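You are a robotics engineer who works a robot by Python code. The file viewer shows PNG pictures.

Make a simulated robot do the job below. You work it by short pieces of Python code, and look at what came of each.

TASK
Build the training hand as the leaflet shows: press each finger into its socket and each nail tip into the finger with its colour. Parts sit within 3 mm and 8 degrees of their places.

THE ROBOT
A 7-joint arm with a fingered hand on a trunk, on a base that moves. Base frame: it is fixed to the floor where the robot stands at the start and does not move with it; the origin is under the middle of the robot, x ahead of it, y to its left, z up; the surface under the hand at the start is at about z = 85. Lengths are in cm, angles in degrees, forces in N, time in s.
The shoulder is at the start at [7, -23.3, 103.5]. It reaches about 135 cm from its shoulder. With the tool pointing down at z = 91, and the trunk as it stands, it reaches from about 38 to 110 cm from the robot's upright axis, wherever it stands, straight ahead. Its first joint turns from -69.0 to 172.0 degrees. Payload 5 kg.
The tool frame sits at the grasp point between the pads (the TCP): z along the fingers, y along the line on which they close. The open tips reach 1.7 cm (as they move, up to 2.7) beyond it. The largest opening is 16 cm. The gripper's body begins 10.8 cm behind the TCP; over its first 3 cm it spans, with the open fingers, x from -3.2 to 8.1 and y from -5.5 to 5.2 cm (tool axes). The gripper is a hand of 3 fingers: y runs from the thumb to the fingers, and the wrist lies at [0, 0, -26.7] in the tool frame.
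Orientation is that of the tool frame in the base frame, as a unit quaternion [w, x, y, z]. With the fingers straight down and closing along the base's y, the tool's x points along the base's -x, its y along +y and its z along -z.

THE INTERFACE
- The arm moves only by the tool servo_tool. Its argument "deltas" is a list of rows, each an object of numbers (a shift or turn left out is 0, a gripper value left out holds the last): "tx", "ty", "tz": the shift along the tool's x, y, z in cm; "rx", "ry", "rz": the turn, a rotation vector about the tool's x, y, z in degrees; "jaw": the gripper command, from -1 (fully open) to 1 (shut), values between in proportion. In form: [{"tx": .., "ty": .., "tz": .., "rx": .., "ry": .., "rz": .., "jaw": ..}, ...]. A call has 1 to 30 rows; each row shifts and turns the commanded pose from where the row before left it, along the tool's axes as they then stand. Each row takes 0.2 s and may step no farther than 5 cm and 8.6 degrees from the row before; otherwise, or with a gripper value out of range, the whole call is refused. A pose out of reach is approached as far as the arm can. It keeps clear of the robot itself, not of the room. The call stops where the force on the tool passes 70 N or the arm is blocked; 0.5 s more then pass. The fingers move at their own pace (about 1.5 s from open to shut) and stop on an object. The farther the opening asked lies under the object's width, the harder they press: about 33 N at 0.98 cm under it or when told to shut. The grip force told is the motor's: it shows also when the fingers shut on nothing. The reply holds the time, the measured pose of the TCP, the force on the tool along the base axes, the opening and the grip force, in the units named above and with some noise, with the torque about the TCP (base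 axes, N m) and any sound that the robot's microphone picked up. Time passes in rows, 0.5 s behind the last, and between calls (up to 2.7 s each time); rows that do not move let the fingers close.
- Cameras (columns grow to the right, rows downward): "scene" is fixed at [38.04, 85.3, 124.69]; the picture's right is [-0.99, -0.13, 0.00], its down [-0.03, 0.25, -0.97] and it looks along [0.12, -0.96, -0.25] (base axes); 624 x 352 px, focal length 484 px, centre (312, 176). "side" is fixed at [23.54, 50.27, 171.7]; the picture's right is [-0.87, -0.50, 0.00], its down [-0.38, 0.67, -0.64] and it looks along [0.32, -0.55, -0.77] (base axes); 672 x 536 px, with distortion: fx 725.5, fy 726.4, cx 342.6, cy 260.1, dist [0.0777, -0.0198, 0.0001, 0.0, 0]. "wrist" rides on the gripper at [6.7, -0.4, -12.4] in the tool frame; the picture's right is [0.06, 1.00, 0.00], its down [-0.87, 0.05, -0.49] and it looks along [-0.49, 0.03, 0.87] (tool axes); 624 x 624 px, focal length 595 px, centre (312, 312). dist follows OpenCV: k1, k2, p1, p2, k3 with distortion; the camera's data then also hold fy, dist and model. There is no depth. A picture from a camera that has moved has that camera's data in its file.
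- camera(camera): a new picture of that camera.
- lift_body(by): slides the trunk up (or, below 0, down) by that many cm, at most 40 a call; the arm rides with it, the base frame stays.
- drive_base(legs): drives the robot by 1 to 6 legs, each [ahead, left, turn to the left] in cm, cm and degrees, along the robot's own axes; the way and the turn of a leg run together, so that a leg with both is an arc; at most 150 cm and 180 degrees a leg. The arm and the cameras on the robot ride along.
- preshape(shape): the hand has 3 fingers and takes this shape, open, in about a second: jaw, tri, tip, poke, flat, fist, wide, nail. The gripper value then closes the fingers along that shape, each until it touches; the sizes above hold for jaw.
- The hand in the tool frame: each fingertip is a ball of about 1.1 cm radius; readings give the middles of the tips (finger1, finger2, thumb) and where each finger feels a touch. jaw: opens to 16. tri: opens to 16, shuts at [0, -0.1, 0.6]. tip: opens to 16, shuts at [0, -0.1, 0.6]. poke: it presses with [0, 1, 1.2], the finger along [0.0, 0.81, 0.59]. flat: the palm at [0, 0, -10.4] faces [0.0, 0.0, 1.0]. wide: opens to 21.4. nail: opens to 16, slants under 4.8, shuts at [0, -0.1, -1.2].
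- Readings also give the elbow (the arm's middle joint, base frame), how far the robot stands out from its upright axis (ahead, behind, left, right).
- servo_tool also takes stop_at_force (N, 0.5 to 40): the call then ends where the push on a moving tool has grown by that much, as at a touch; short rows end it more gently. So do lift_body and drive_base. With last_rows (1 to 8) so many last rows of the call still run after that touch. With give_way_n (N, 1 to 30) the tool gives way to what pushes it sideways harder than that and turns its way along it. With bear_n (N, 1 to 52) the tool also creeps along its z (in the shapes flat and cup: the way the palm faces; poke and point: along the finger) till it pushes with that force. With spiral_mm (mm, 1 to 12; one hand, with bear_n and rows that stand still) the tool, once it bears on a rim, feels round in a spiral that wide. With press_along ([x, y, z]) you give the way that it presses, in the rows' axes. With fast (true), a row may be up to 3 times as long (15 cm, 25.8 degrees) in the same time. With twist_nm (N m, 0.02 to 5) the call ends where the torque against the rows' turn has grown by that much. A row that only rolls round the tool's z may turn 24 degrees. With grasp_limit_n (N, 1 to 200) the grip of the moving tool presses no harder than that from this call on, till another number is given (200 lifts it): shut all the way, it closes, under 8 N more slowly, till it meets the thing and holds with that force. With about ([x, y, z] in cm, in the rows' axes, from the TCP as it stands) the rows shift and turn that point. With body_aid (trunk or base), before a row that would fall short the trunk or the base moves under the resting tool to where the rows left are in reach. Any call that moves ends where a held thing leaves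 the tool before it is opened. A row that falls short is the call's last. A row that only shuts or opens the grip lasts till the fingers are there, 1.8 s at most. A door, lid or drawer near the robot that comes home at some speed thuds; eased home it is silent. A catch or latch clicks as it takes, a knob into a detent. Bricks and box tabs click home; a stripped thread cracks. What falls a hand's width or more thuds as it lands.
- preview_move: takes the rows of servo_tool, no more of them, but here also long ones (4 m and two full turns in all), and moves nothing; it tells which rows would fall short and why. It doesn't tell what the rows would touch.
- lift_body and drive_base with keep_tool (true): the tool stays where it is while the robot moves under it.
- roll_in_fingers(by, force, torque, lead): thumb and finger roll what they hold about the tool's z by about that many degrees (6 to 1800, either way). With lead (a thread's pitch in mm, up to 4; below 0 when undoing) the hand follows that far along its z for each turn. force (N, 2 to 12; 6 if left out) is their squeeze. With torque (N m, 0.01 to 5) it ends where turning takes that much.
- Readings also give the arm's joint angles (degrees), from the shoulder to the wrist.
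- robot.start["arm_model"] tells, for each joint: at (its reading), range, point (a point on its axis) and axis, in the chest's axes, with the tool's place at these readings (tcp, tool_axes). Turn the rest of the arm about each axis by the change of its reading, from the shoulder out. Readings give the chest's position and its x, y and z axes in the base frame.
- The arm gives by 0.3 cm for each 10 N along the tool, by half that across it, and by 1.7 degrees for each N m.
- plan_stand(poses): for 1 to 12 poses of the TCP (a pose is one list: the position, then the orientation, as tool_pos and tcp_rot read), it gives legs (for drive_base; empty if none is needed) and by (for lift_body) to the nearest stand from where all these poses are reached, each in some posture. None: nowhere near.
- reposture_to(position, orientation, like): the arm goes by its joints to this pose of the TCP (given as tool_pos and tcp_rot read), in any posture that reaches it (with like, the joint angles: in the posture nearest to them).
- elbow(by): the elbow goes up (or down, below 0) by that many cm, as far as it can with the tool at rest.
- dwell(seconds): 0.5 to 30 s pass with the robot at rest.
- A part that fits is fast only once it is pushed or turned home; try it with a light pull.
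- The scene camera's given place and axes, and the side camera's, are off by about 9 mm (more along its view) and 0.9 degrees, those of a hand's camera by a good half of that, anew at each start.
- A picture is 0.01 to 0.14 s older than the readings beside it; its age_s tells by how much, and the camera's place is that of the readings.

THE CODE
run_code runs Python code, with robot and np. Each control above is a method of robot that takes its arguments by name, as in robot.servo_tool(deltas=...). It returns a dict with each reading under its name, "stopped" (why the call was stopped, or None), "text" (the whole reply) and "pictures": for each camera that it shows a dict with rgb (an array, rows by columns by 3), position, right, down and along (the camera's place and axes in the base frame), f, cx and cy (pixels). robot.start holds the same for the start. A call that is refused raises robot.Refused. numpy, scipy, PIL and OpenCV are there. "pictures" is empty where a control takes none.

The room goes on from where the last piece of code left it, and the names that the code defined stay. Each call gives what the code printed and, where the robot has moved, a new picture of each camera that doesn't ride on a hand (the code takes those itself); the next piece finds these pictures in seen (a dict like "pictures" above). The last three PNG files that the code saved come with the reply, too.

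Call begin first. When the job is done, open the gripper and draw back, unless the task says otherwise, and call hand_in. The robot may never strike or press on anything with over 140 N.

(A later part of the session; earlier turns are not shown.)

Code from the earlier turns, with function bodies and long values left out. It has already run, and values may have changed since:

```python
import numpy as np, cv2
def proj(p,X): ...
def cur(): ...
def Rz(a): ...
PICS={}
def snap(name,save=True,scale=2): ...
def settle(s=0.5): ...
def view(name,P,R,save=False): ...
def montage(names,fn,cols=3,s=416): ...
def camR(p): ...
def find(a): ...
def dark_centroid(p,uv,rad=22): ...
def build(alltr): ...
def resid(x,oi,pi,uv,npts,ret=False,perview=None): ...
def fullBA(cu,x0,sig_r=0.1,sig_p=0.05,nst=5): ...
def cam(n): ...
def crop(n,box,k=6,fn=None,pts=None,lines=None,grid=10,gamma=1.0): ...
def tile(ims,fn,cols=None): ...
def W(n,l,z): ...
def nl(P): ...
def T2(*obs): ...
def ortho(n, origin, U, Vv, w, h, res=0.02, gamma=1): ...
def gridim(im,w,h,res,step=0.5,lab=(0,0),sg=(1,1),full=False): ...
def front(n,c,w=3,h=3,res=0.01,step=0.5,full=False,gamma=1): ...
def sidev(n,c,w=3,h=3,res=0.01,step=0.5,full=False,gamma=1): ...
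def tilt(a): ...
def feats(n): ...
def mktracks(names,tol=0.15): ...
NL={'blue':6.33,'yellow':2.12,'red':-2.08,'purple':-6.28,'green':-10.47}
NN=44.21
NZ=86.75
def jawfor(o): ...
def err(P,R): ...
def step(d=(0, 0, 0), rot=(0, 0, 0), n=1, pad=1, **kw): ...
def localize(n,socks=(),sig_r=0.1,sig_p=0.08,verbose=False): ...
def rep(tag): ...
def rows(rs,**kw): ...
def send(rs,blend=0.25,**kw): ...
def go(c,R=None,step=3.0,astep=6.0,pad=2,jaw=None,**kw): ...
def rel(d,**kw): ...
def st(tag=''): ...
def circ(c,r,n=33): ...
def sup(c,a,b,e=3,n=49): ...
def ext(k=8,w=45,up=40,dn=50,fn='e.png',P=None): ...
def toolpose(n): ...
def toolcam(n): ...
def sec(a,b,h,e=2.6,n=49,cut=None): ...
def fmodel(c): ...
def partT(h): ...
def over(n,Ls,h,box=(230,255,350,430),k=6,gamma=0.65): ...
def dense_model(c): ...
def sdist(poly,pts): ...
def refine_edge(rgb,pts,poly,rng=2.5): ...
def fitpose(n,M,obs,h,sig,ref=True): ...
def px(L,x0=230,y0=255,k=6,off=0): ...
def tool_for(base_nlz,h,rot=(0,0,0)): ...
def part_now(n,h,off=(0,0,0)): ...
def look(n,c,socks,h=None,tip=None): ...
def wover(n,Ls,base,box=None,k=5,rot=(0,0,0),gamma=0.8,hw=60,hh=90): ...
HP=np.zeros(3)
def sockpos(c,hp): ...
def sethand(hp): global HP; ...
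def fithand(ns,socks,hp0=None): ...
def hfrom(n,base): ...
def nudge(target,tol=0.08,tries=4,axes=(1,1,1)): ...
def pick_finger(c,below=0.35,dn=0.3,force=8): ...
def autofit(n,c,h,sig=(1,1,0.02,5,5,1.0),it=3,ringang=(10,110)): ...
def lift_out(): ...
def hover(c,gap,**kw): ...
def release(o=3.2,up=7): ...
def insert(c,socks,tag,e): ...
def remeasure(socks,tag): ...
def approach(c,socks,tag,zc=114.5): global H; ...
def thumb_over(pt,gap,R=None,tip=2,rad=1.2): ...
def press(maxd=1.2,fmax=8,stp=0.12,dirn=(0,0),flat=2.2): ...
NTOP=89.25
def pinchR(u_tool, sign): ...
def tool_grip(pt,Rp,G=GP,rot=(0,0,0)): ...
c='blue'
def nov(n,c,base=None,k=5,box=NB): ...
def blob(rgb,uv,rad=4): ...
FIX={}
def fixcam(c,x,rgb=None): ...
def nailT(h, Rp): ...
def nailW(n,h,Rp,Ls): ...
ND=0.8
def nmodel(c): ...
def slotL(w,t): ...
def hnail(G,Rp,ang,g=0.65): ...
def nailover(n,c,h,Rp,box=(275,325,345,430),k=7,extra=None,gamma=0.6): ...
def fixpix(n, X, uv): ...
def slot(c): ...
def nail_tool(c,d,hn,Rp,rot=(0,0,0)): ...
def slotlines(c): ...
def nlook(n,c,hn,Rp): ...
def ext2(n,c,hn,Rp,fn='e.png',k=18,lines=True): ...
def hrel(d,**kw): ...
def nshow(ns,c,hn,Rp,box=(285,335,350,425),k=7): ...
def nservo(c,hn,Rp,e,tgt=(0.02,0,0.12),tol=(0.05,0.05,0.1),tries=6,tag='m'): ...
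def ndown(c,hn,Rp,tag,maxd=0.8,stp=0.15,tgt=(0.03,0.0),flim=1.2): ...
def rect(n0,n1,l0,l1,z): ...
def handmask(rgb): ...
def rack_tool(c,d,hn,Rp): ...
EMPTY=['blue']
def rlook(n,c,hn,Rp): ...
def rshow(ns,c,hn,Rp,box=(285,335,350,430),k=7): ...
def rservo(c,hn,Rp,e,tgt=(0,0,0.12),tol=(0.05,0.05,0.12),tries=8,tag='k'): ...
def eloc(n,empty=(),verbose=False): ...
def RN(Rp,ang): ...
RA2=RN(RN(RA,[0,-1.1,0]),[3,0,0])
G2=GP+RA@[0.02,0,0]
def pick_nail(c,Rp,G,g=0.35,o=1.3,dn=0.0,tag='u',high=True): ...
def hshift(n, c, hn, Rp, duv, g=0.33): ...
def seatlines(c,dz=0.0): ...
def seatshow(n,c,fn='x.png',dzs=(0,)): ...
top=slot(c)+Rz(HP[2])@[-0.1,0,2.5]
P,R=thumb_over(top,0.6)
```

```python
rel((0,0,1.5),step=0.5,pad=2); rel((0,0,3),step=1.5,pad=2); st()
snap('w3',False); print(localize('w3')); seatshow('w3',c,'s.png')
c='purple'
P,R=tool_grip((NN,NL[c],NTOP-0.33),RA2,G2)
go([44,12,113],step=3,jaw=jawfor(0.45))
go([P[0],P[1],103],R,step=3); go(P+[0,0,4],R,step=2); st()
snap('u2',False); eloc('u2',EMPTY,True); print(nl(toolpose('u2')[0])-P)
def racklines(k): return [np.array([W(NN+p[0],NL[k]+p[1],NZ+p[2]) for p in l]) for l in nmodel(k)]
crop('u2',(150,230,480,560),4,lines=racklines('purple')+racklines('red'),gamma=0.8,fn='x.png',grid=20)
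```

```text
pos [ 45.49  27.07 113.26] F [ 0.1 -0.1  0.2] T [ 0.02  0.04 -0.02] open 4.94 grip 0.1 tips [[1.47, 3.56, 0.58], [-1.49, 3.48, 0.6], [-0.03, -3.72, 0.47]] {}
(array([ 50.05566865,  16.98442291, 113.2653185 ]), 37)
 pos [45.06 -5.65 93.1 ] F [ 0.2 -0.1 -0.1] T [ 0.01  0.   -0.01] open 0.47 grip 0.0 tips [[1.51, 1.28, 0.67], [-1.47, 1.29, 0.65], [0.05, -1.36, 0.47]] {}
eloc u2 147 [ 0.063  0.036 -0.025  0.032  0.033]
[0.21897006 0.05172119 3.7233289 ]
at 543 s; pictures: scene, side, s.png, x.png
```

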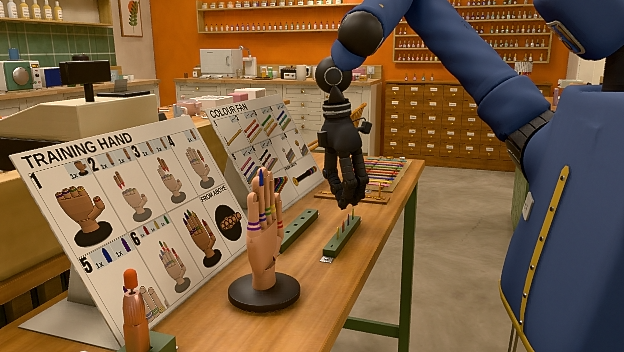

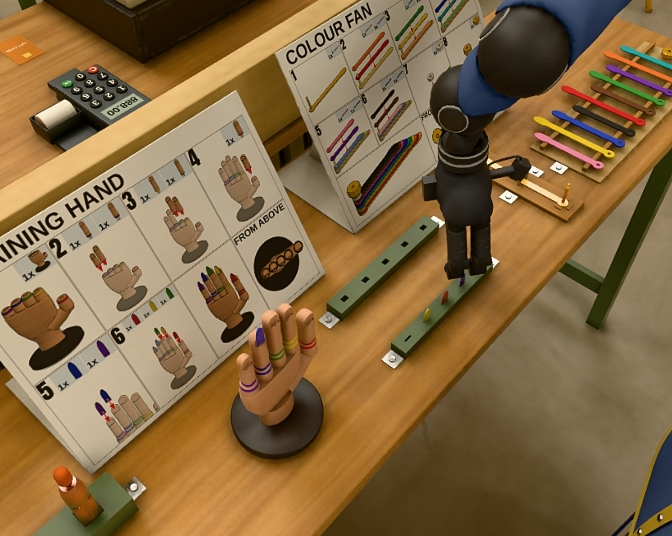

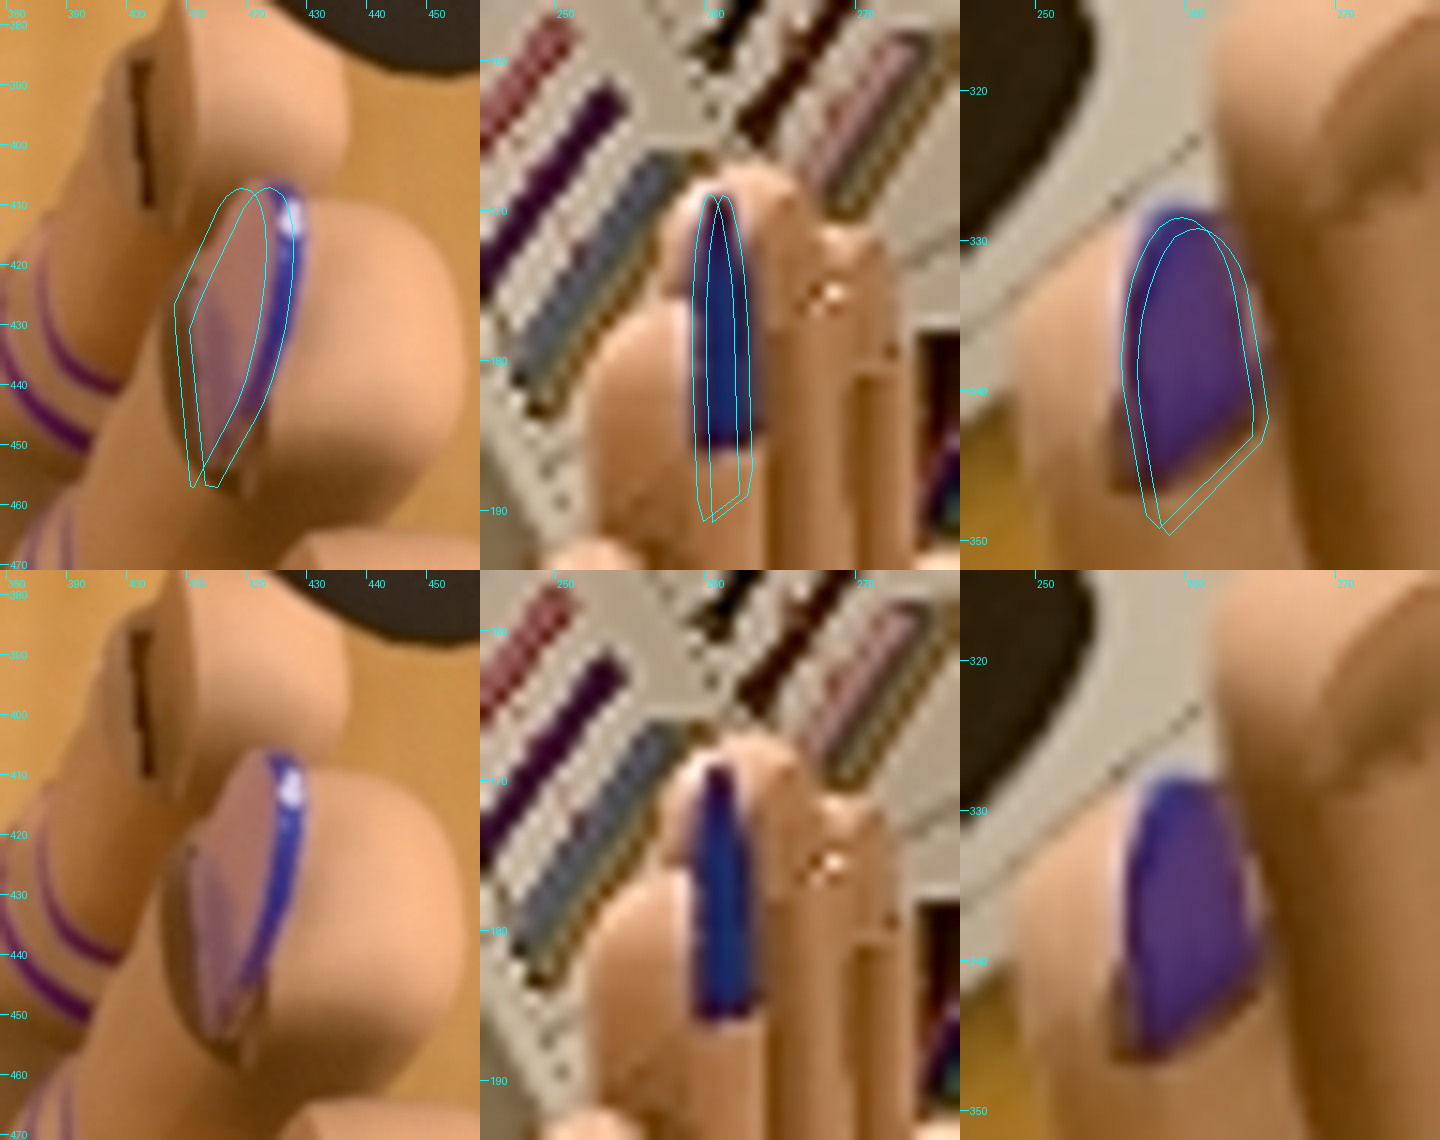

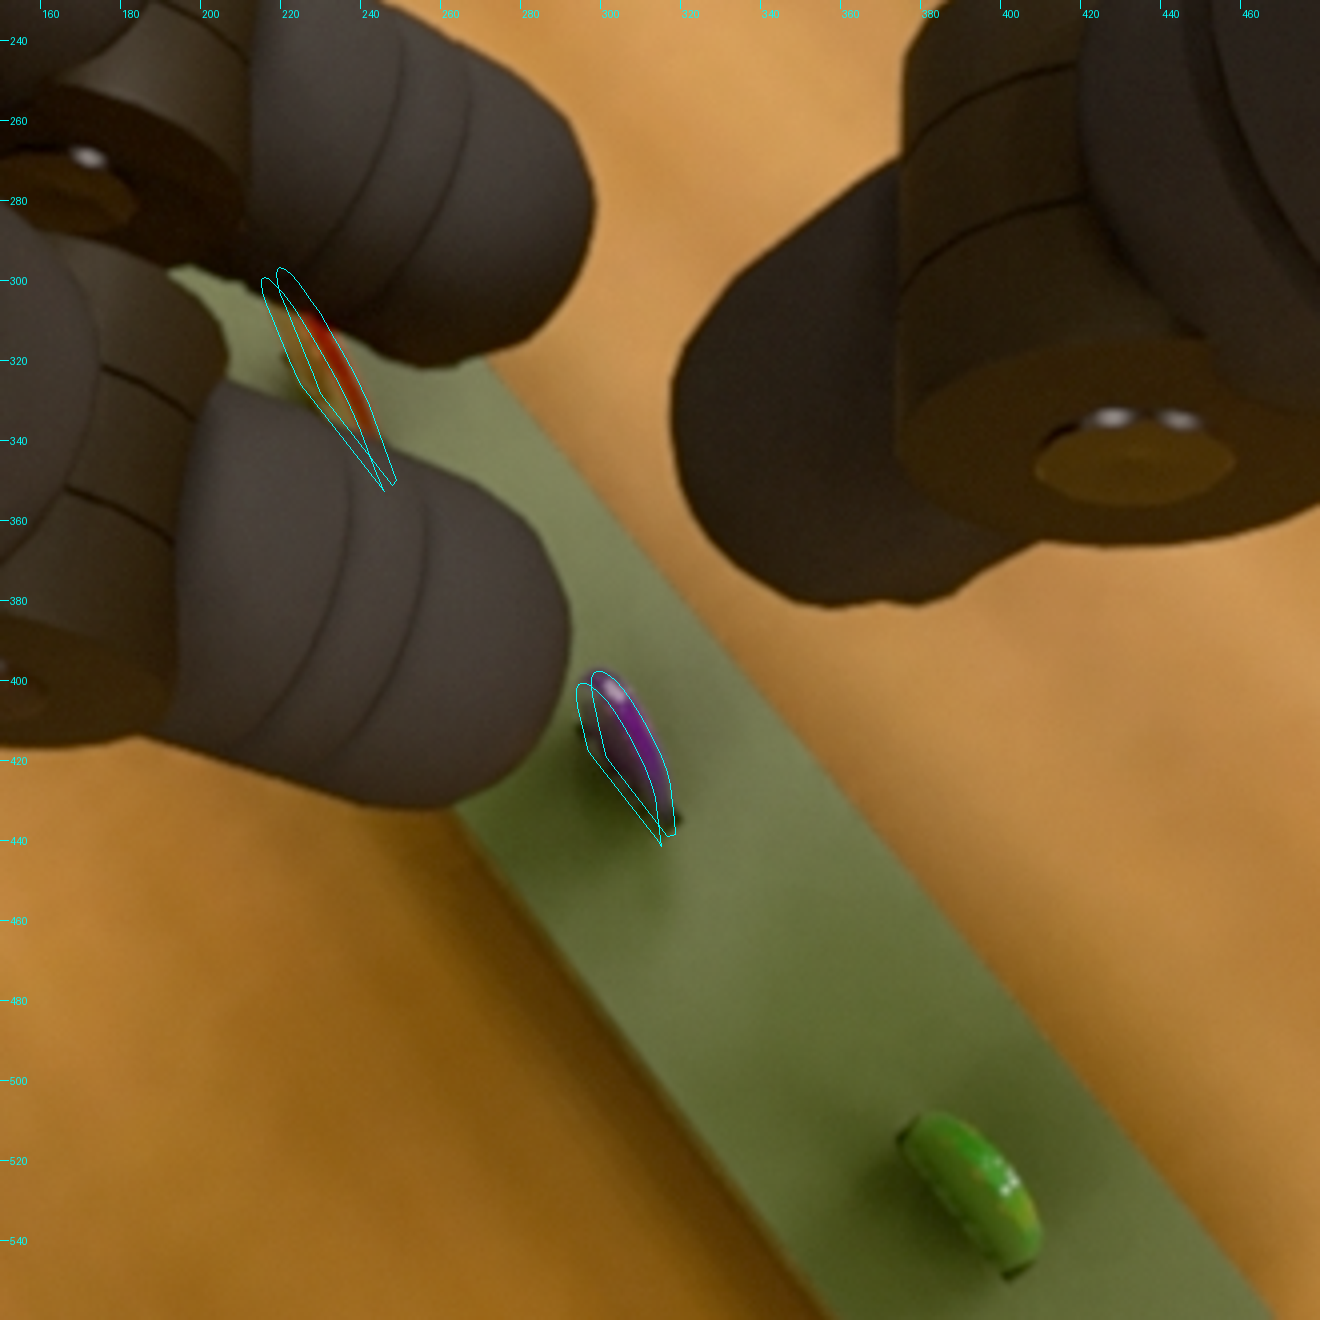

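```python
def tservo(P,tag,tol=(0.06,0.07,0.07),tries=8,empty=None):
    for i in range(tries):
        snap(tag,False); eloc(tag,EMPTY if empty is None else empty); e=nl(toolpose(tag)[0])-P; print('  tool err',np.round(e,3))
        if (np.abs(e)<tol).all() or i==tries-1: break
        rel(-0.7*e)
    return e
rel((-0.15,0,-2.2),step=0.8); tservo(P+[0,0,1.5],'u0',tol=(0.1,0.1,0.15))
rel((0,0,-1.45),step=0.4,stop_at_force=3); tservo(P,'u1'); send([{},{},{}]); st()
crop('u1',(150,230,400,460),5,lines=racklines('purple')+racklines('red'),gamma=0.7,fn='x.png',grid=20)
```

```text
tool err [0.061 0.01  0.219]
  tool err [0.048 0.    0.135]
  tool err [-0.152 -0.022  0.097]
  tool err [ 0.005 -0.07   0.109]
  tool err [0.073 0.033 0.023]
  tool err [0.069 0.024 0.023]
  tool err [0.047 0.004 0.005]
 pos [44.88 -5.73 89.39] F [-0.2 -0.2  0. ] T [ 0.02  0.05 -0.02] open 0.47 grip 0.1 tips [[1.51, 1.28, 0.67], [-1.47, 1.29, 0.65], [0.05, -1.36, 0.47]] {}
at 550 s; pictures: scene, side, x.png
```

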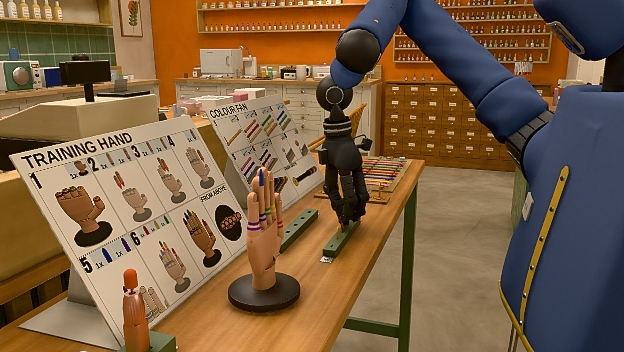

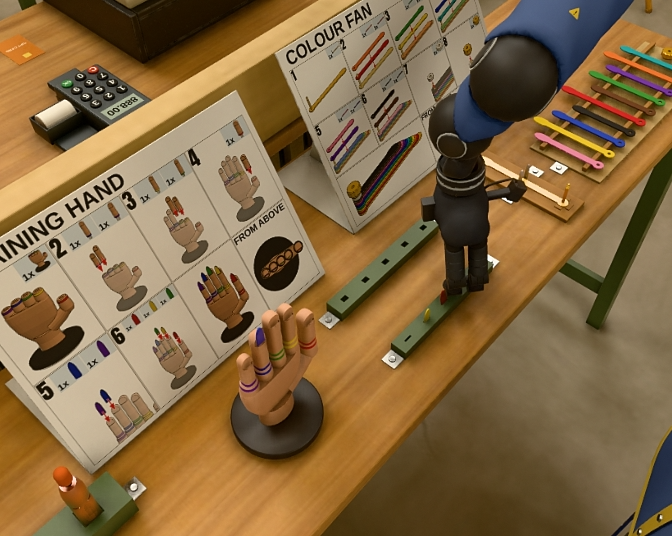

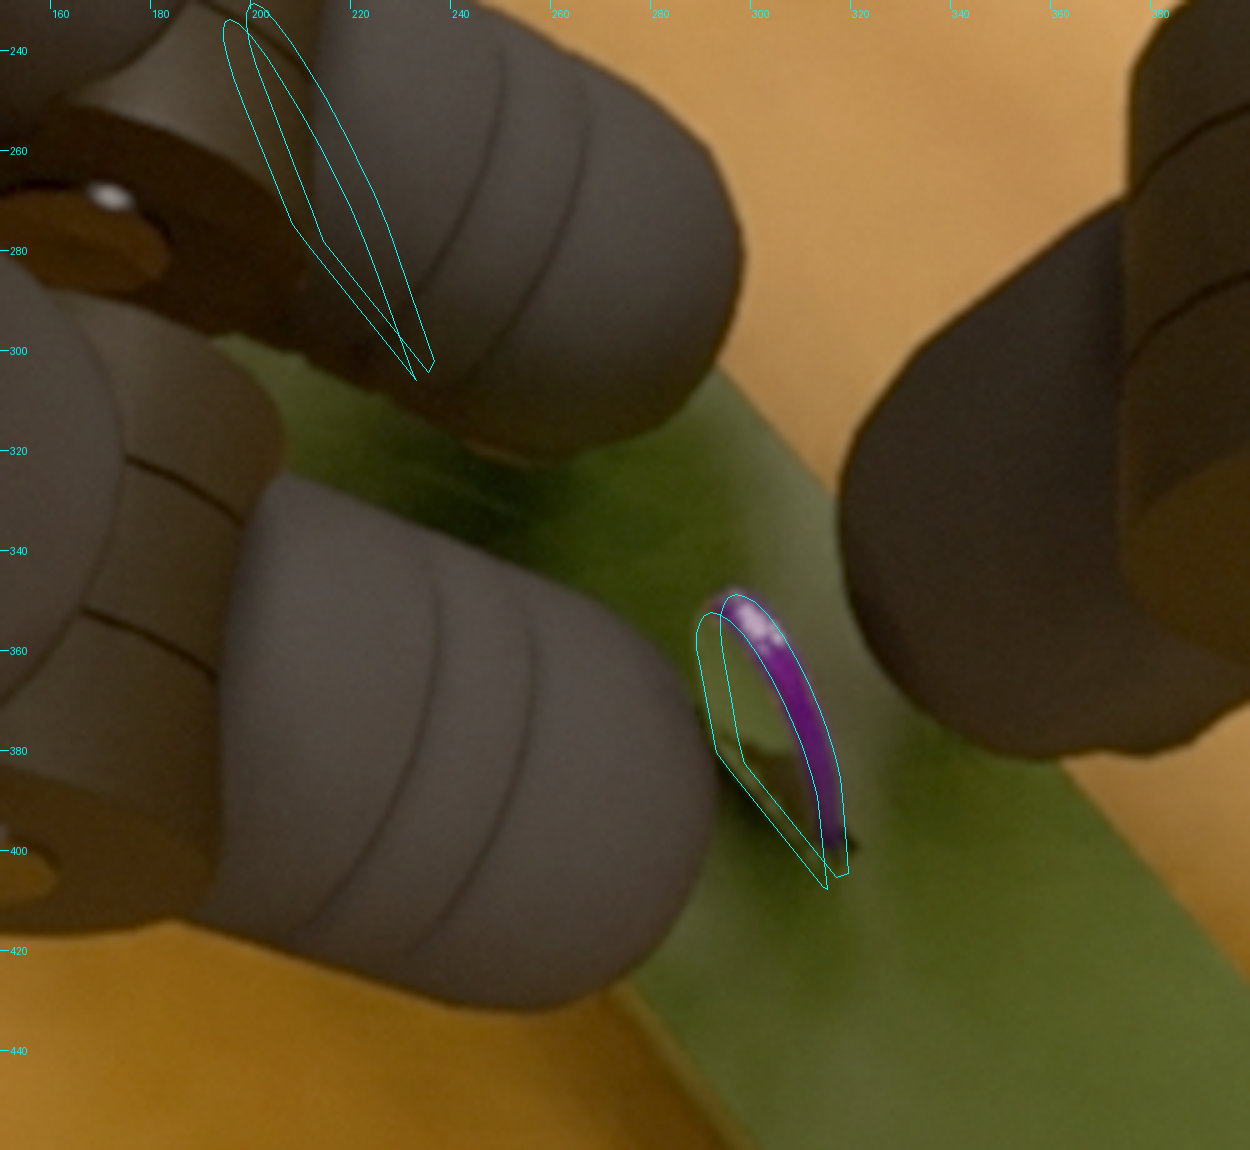

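```python
send([{'jaw':1.0},{},{},{}],grasp_limit_n=5); st()
snap('v0',False); eloc('v0',EMPTY)
rel((0,0,0.5),step=0.25,pad=3); st()
snap('v1',False); eloc('v1',EMPTY)
RP=RA2; hn=hnail(G2,RA2,[0,0,0],g=0.33)
tile([nailover('v0',c,hn,RP),crop('v0',(275,325,345,430),7,gamma=0.6),nailover('v1',c,hn,RP),crop('v1',(275,325,345,430),7,gamma=0.6)],'x.png')
for n in ['v0','v1']:
    print(nl(nailW(n,hn,RP,[np.array([[0,0,-ND]])])[0][0]))
```

```text
pos [44.88 -5.73 89.39] F [-0.1  0.   0.3] T [0.01 0.01 0.02] open 0.0 grip 5.3 tips [[1.48, 0.61, 0.62], [-1.46, 0.44, 0.58], [0.05, -0.75, 0.5]] {'touch': [[0.9, -0.03, 0.44], None, [0.23, -0.14, 0.55]]}
 pos [44.78 -5.7  89.79] F [ 0.  -0.1 -0.3] T [ 0.04 -0.02 -0.02] open 0.0 grip 4.7 tips [[1.48, 0.61, 0.62], [-1.46, 0.44, 0.58], [0.05, -0.75, 0.5]] {'touch': [[0.97, 0.03, 0.45], None, [0.12, -0.1, 0.71]]}
[44.26432603 -6.27286083 85.96364391]
[44.14726168 -6.25666349 86.39132887]
at 552 s; pictures: scene, side, x.png
```

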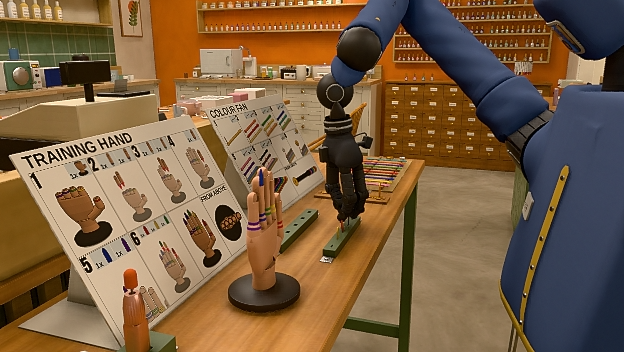

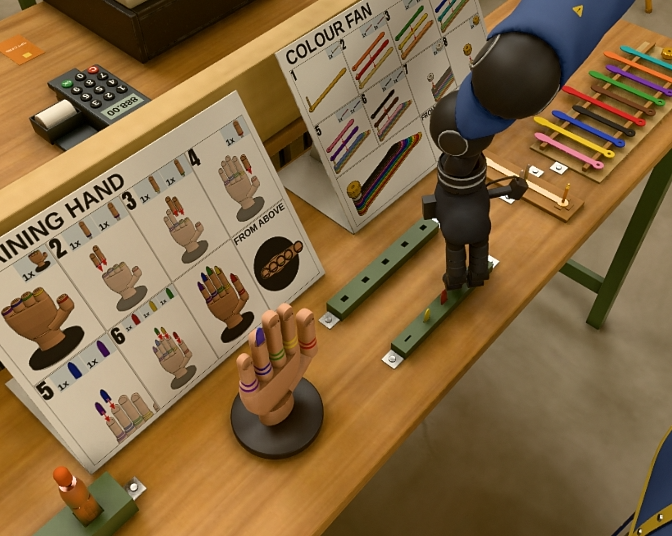

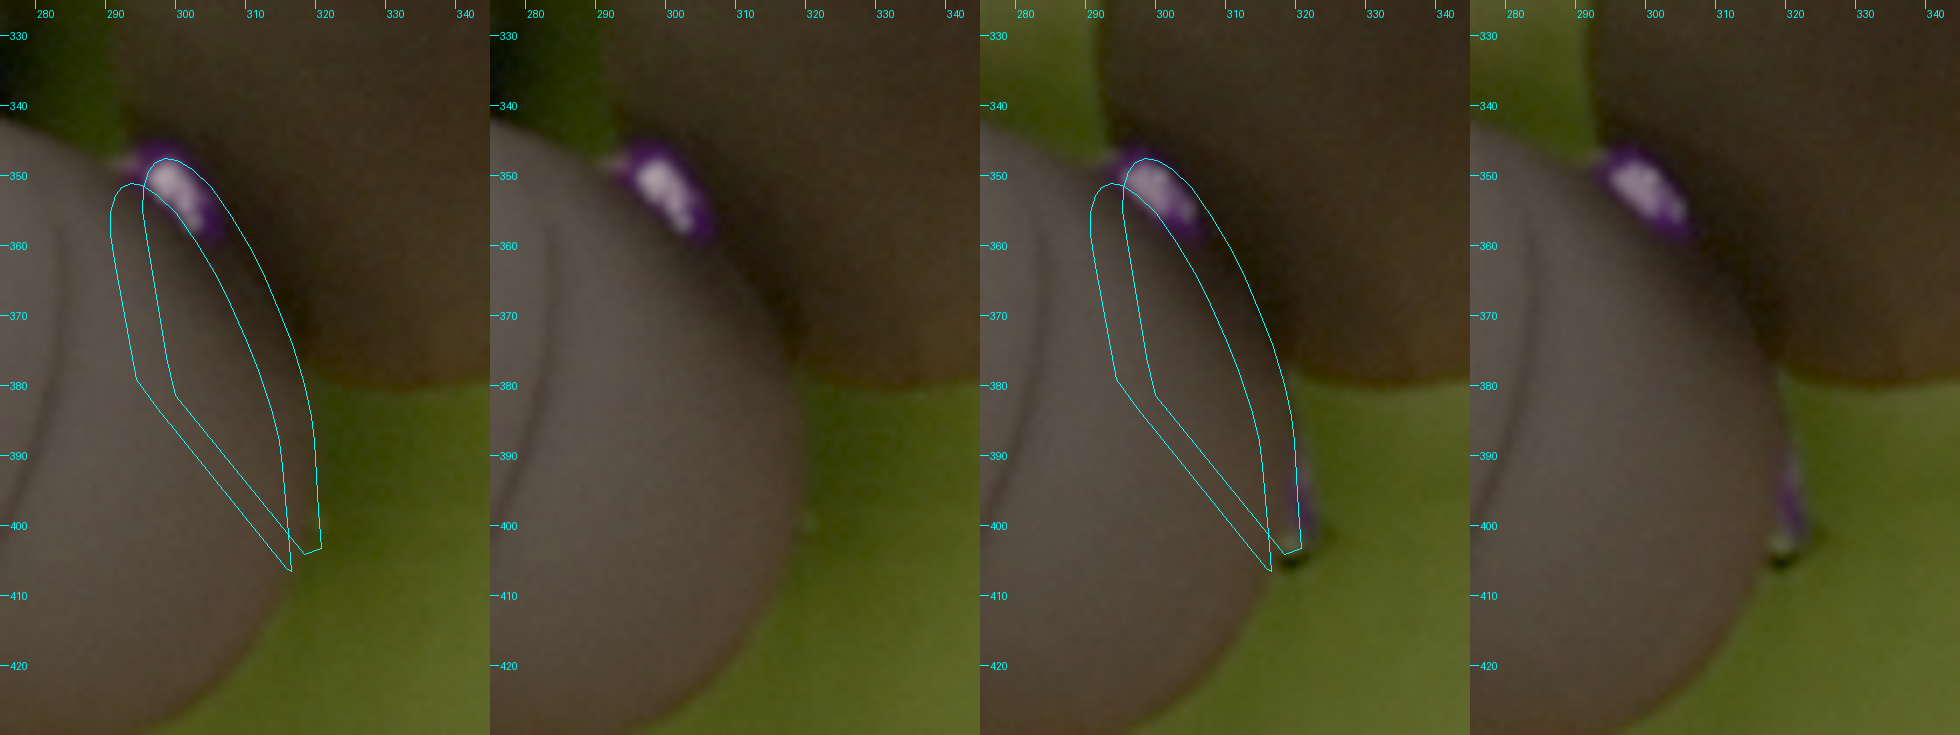

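```python
rel((0.05,0,1.0),step=0.3,pad=3); st(); EMPTY.append('purple'); snap('v2',False); eloc('v2',EMPTY)
rel((0,0,5),step=1.0,pad=3); st(); snap('v3',False)
tile([nailover('v2',c,hn,RP),crop('v2',(275,325,345,430),7,gamma=0.6),nailover('v3',c,hn,RP),crop('v3',(275,325,345,430),7,gamma=0.6)],'x.png')
def extn(n,c,hn,Rp,fn='e.png',k=16):
    ims=[]; Ls=nailW(n,hn,Rp,nmodel(c))
    for cn in ['scene','side']:
        p=fixcam(cn,FIX[cn],robot.camera(camera=cn)['pictures'][cn]['rgb']); PICS[cn]=p
        u,v=proj(p,Ls[0].mean(0)); b=(u-14,v-20,u+14,v+20); ims+=[crop(p,b,k,gamma=0.8,lines=Ls),crop(p,b,k,gamma=0.8)]
    tile(ims,fn)
extn('v3',c,hn,RP)
```

```text
pos [44.82 -5.79 90.89] F [-0.2 -0.1 -0. ] T [ 0.   -0.01 -0.01] open 0.0 grip 5.1 tips [[1.48, 0.61, 0.62], [-1.46, 0.44, 0.58], [0.05, -0.75, 0.5]] {'touch': [[0.89, -0.02, 0.48], None, [0.19, -0.12, 0.49]]}
 pos [44.61 -5.74 95.82] F [-0.2  0.   0. ] T [0.02 0.01 0.  ] open 0.0 grip 5.0 tips [[1.48, 0.61, 0.62], [-1.46, 0.44, 0.58], [0.05, -0.75, 0.5]] {'touch': [[0.88, -0.04, 0.49], None, [0.24, -0.06, 0.48]]}
at 556 s; pictures: scene, side, x.png, e.png
```

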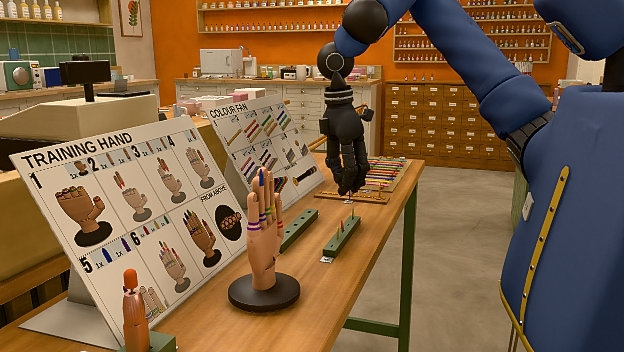

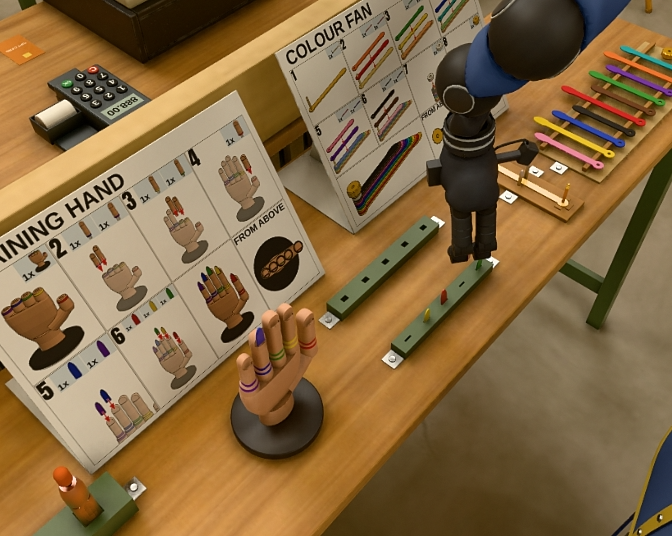

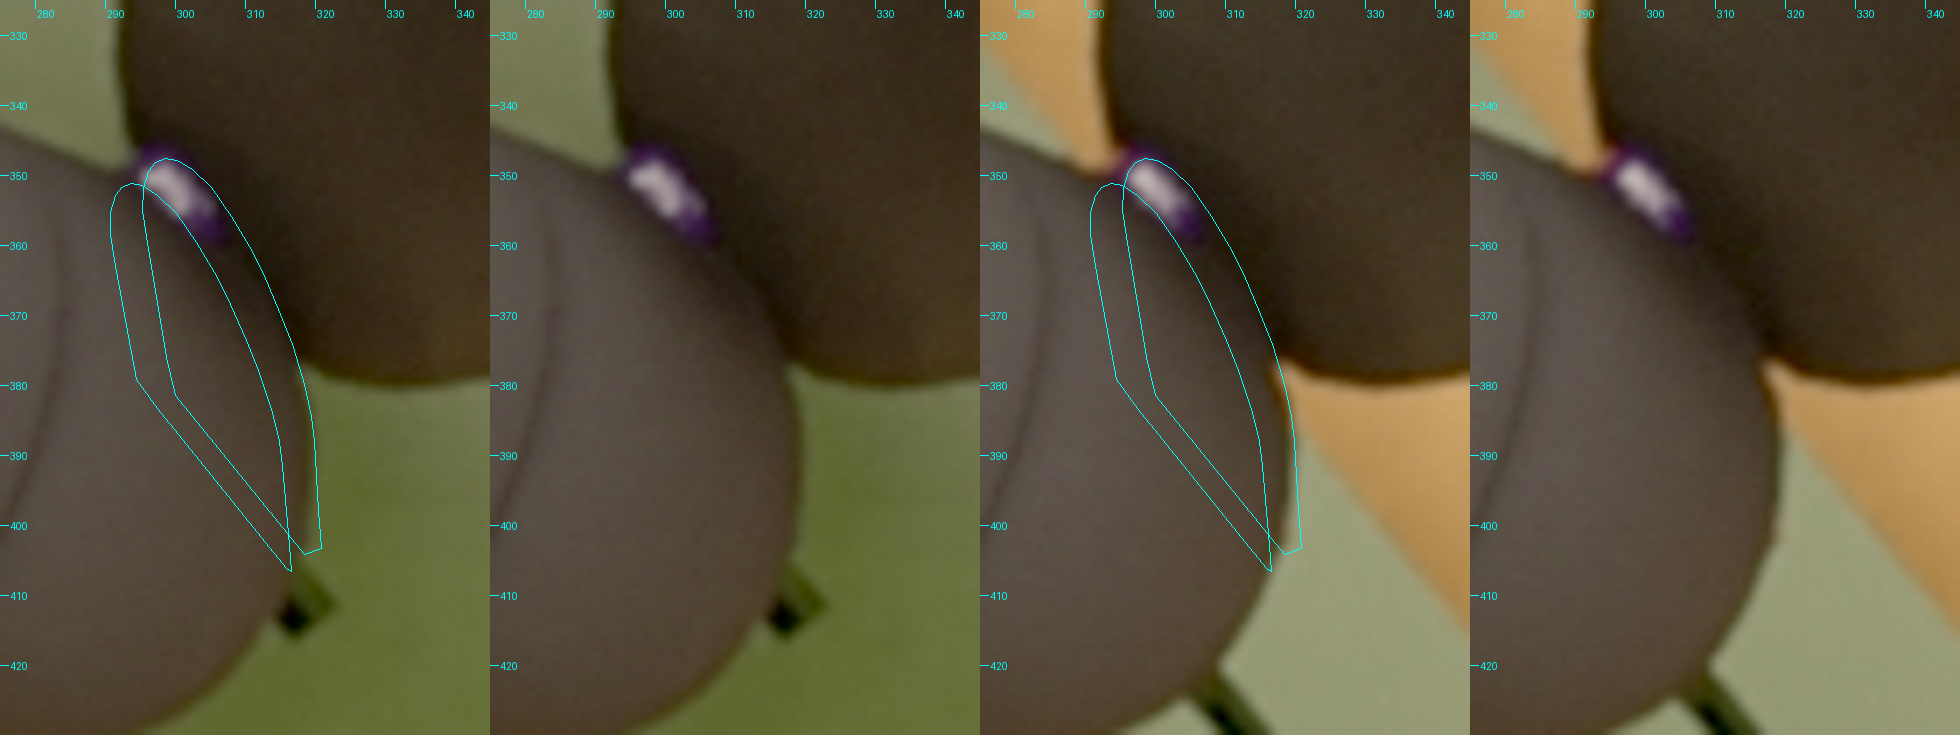

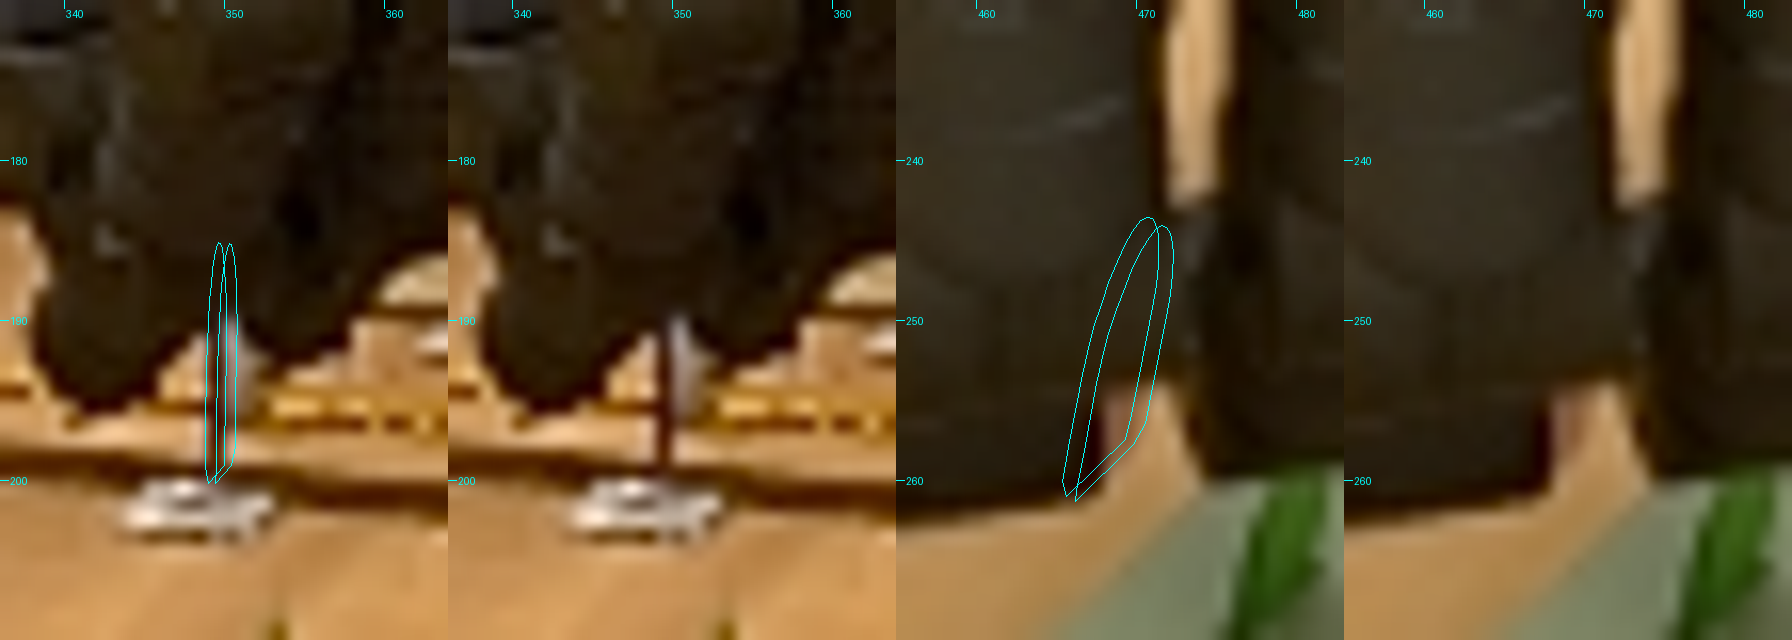

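```python
hn=hnail(G2+RA2@[0,0.04,0],RA2,[0,0,0],g=0.33); hn=hshift('v3',c,hn,RP,(-1.4,0.1))
p0=nl(cur()[0]); go([p0[0],p0[1],113],step=2.5)
P,R=nail_tool(c,(-0.15,0,4.0),hn,RP,(0,-1.5,0)); print(P)
go([P[0],P[1],113],R,step=2.5); go(P,R,step=0.6); st()
e=nlook('m0',c,hn,RP)
nshow(['m0'],c,hn,RP,box=(260,325,380,460),k=7)
extn('m0',c,hn,RP)
```

```text
hshift [0.4471677  0.62295831]
[ 49.53010925  30.1146245  110.03034828]
 pos [ 49.28  30.21 110.14] F [-0.  -0.2 -0.1] T [ 0.01 -0.02 -0.02] open 0.0 grip 4.8 tips [[1.48, 0.61, 0.62], [-1.46, 0.44, 0.58], [0.05, -0.75, 0.5]] {'touch': [[0.87, -0.06, 0.43], None, [0.26, -0.14, 0.54]]}
  m0 foot-slot [-0.33   0.063  3.977] nf 46 [-0.02 -0.05  0.02 -0.01 -0.05 -0.04]
at 563 s; pictures: scene, side, x.png, e.png
```

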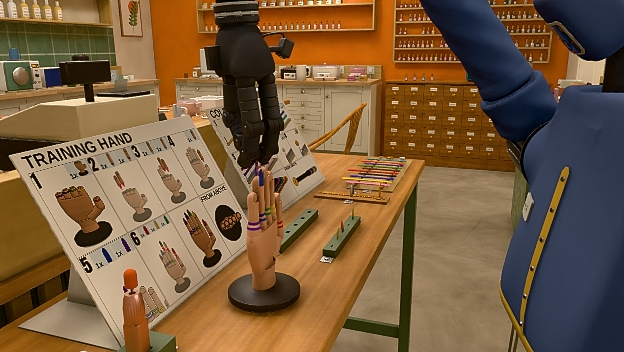

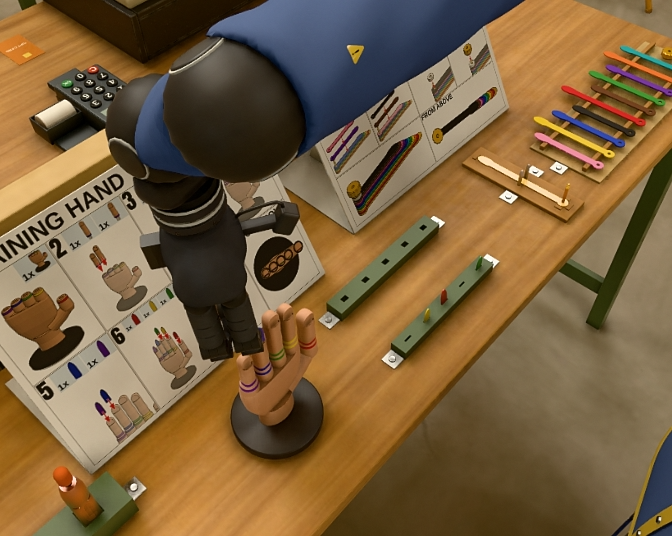

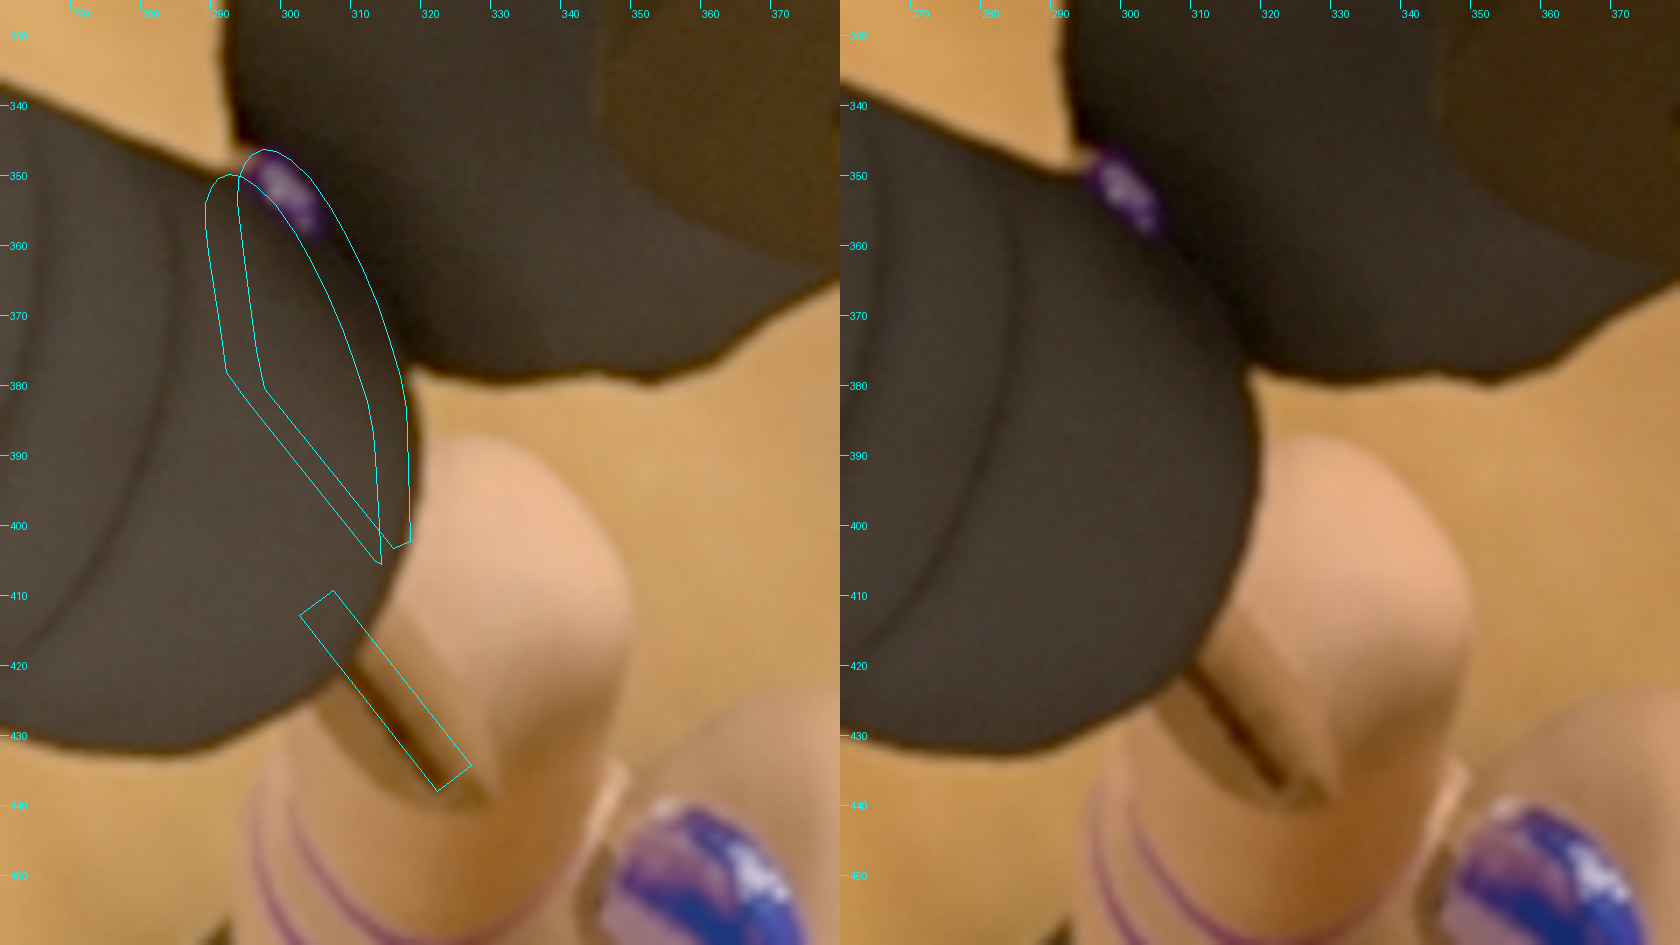

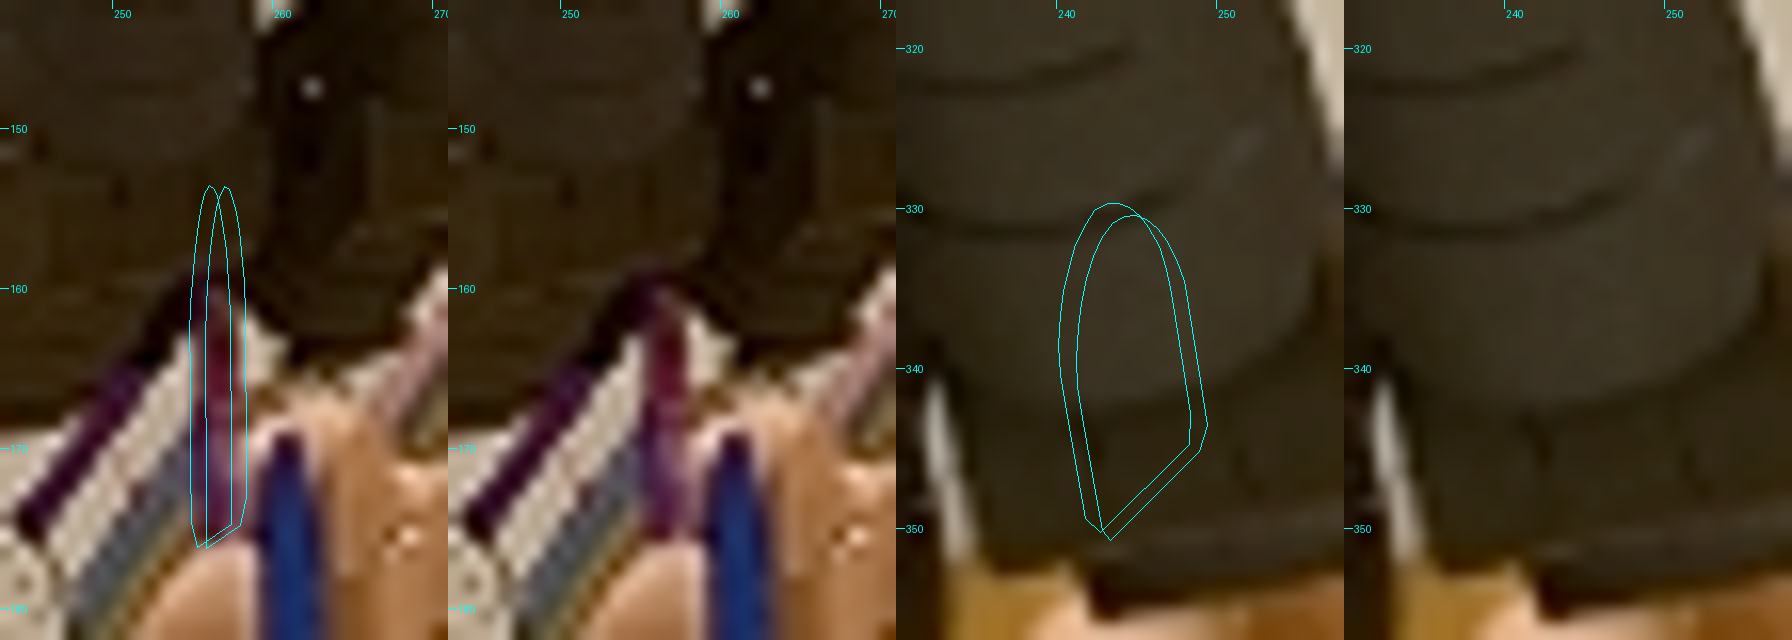

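```python
hrel(np.array([-0.2,-0.03,1.7])-e,step=0.5,stop_at_force=3); e=nlook('m1',c,hn,RP)
hrel(np.array([-0.1,-0.03,0.7])-e,step=0.25,pad=3); st(); e=nlook('m2',c,hn,RP)
nshow(['m1','m2'],c,hn,RP,box=(285,340,365,440),k=7)
ext2('m2',c,hn,RP,lines=False)
```

```text
m1 foot-slot [-0.208 -0.014  1.785] nf 41 [-0.01 -0.03  0.02  0.    0.04  0.03]
 pos [ 49.63  30.16 106.64] F [-0.1  0.1  0.3] T [-0.01 -0.    0.01] open 0.0 grip 5.2 tips [[1.48, 0.61, 0.62], [-1.46, 0.44, 0.58], [0.05, -0.75, 0.5]] {'touch': [[0.87, 0.05, 0.53], None, [0.2, -0.1, 0.57]]}
  m2 foot-slot [-0.087  0.001  0.642] nf 54 [-0.03  0.03  0.01  0.05 -0.06 -0.01]
at 567 s; pictures: scene, side, x.png, e.png
```

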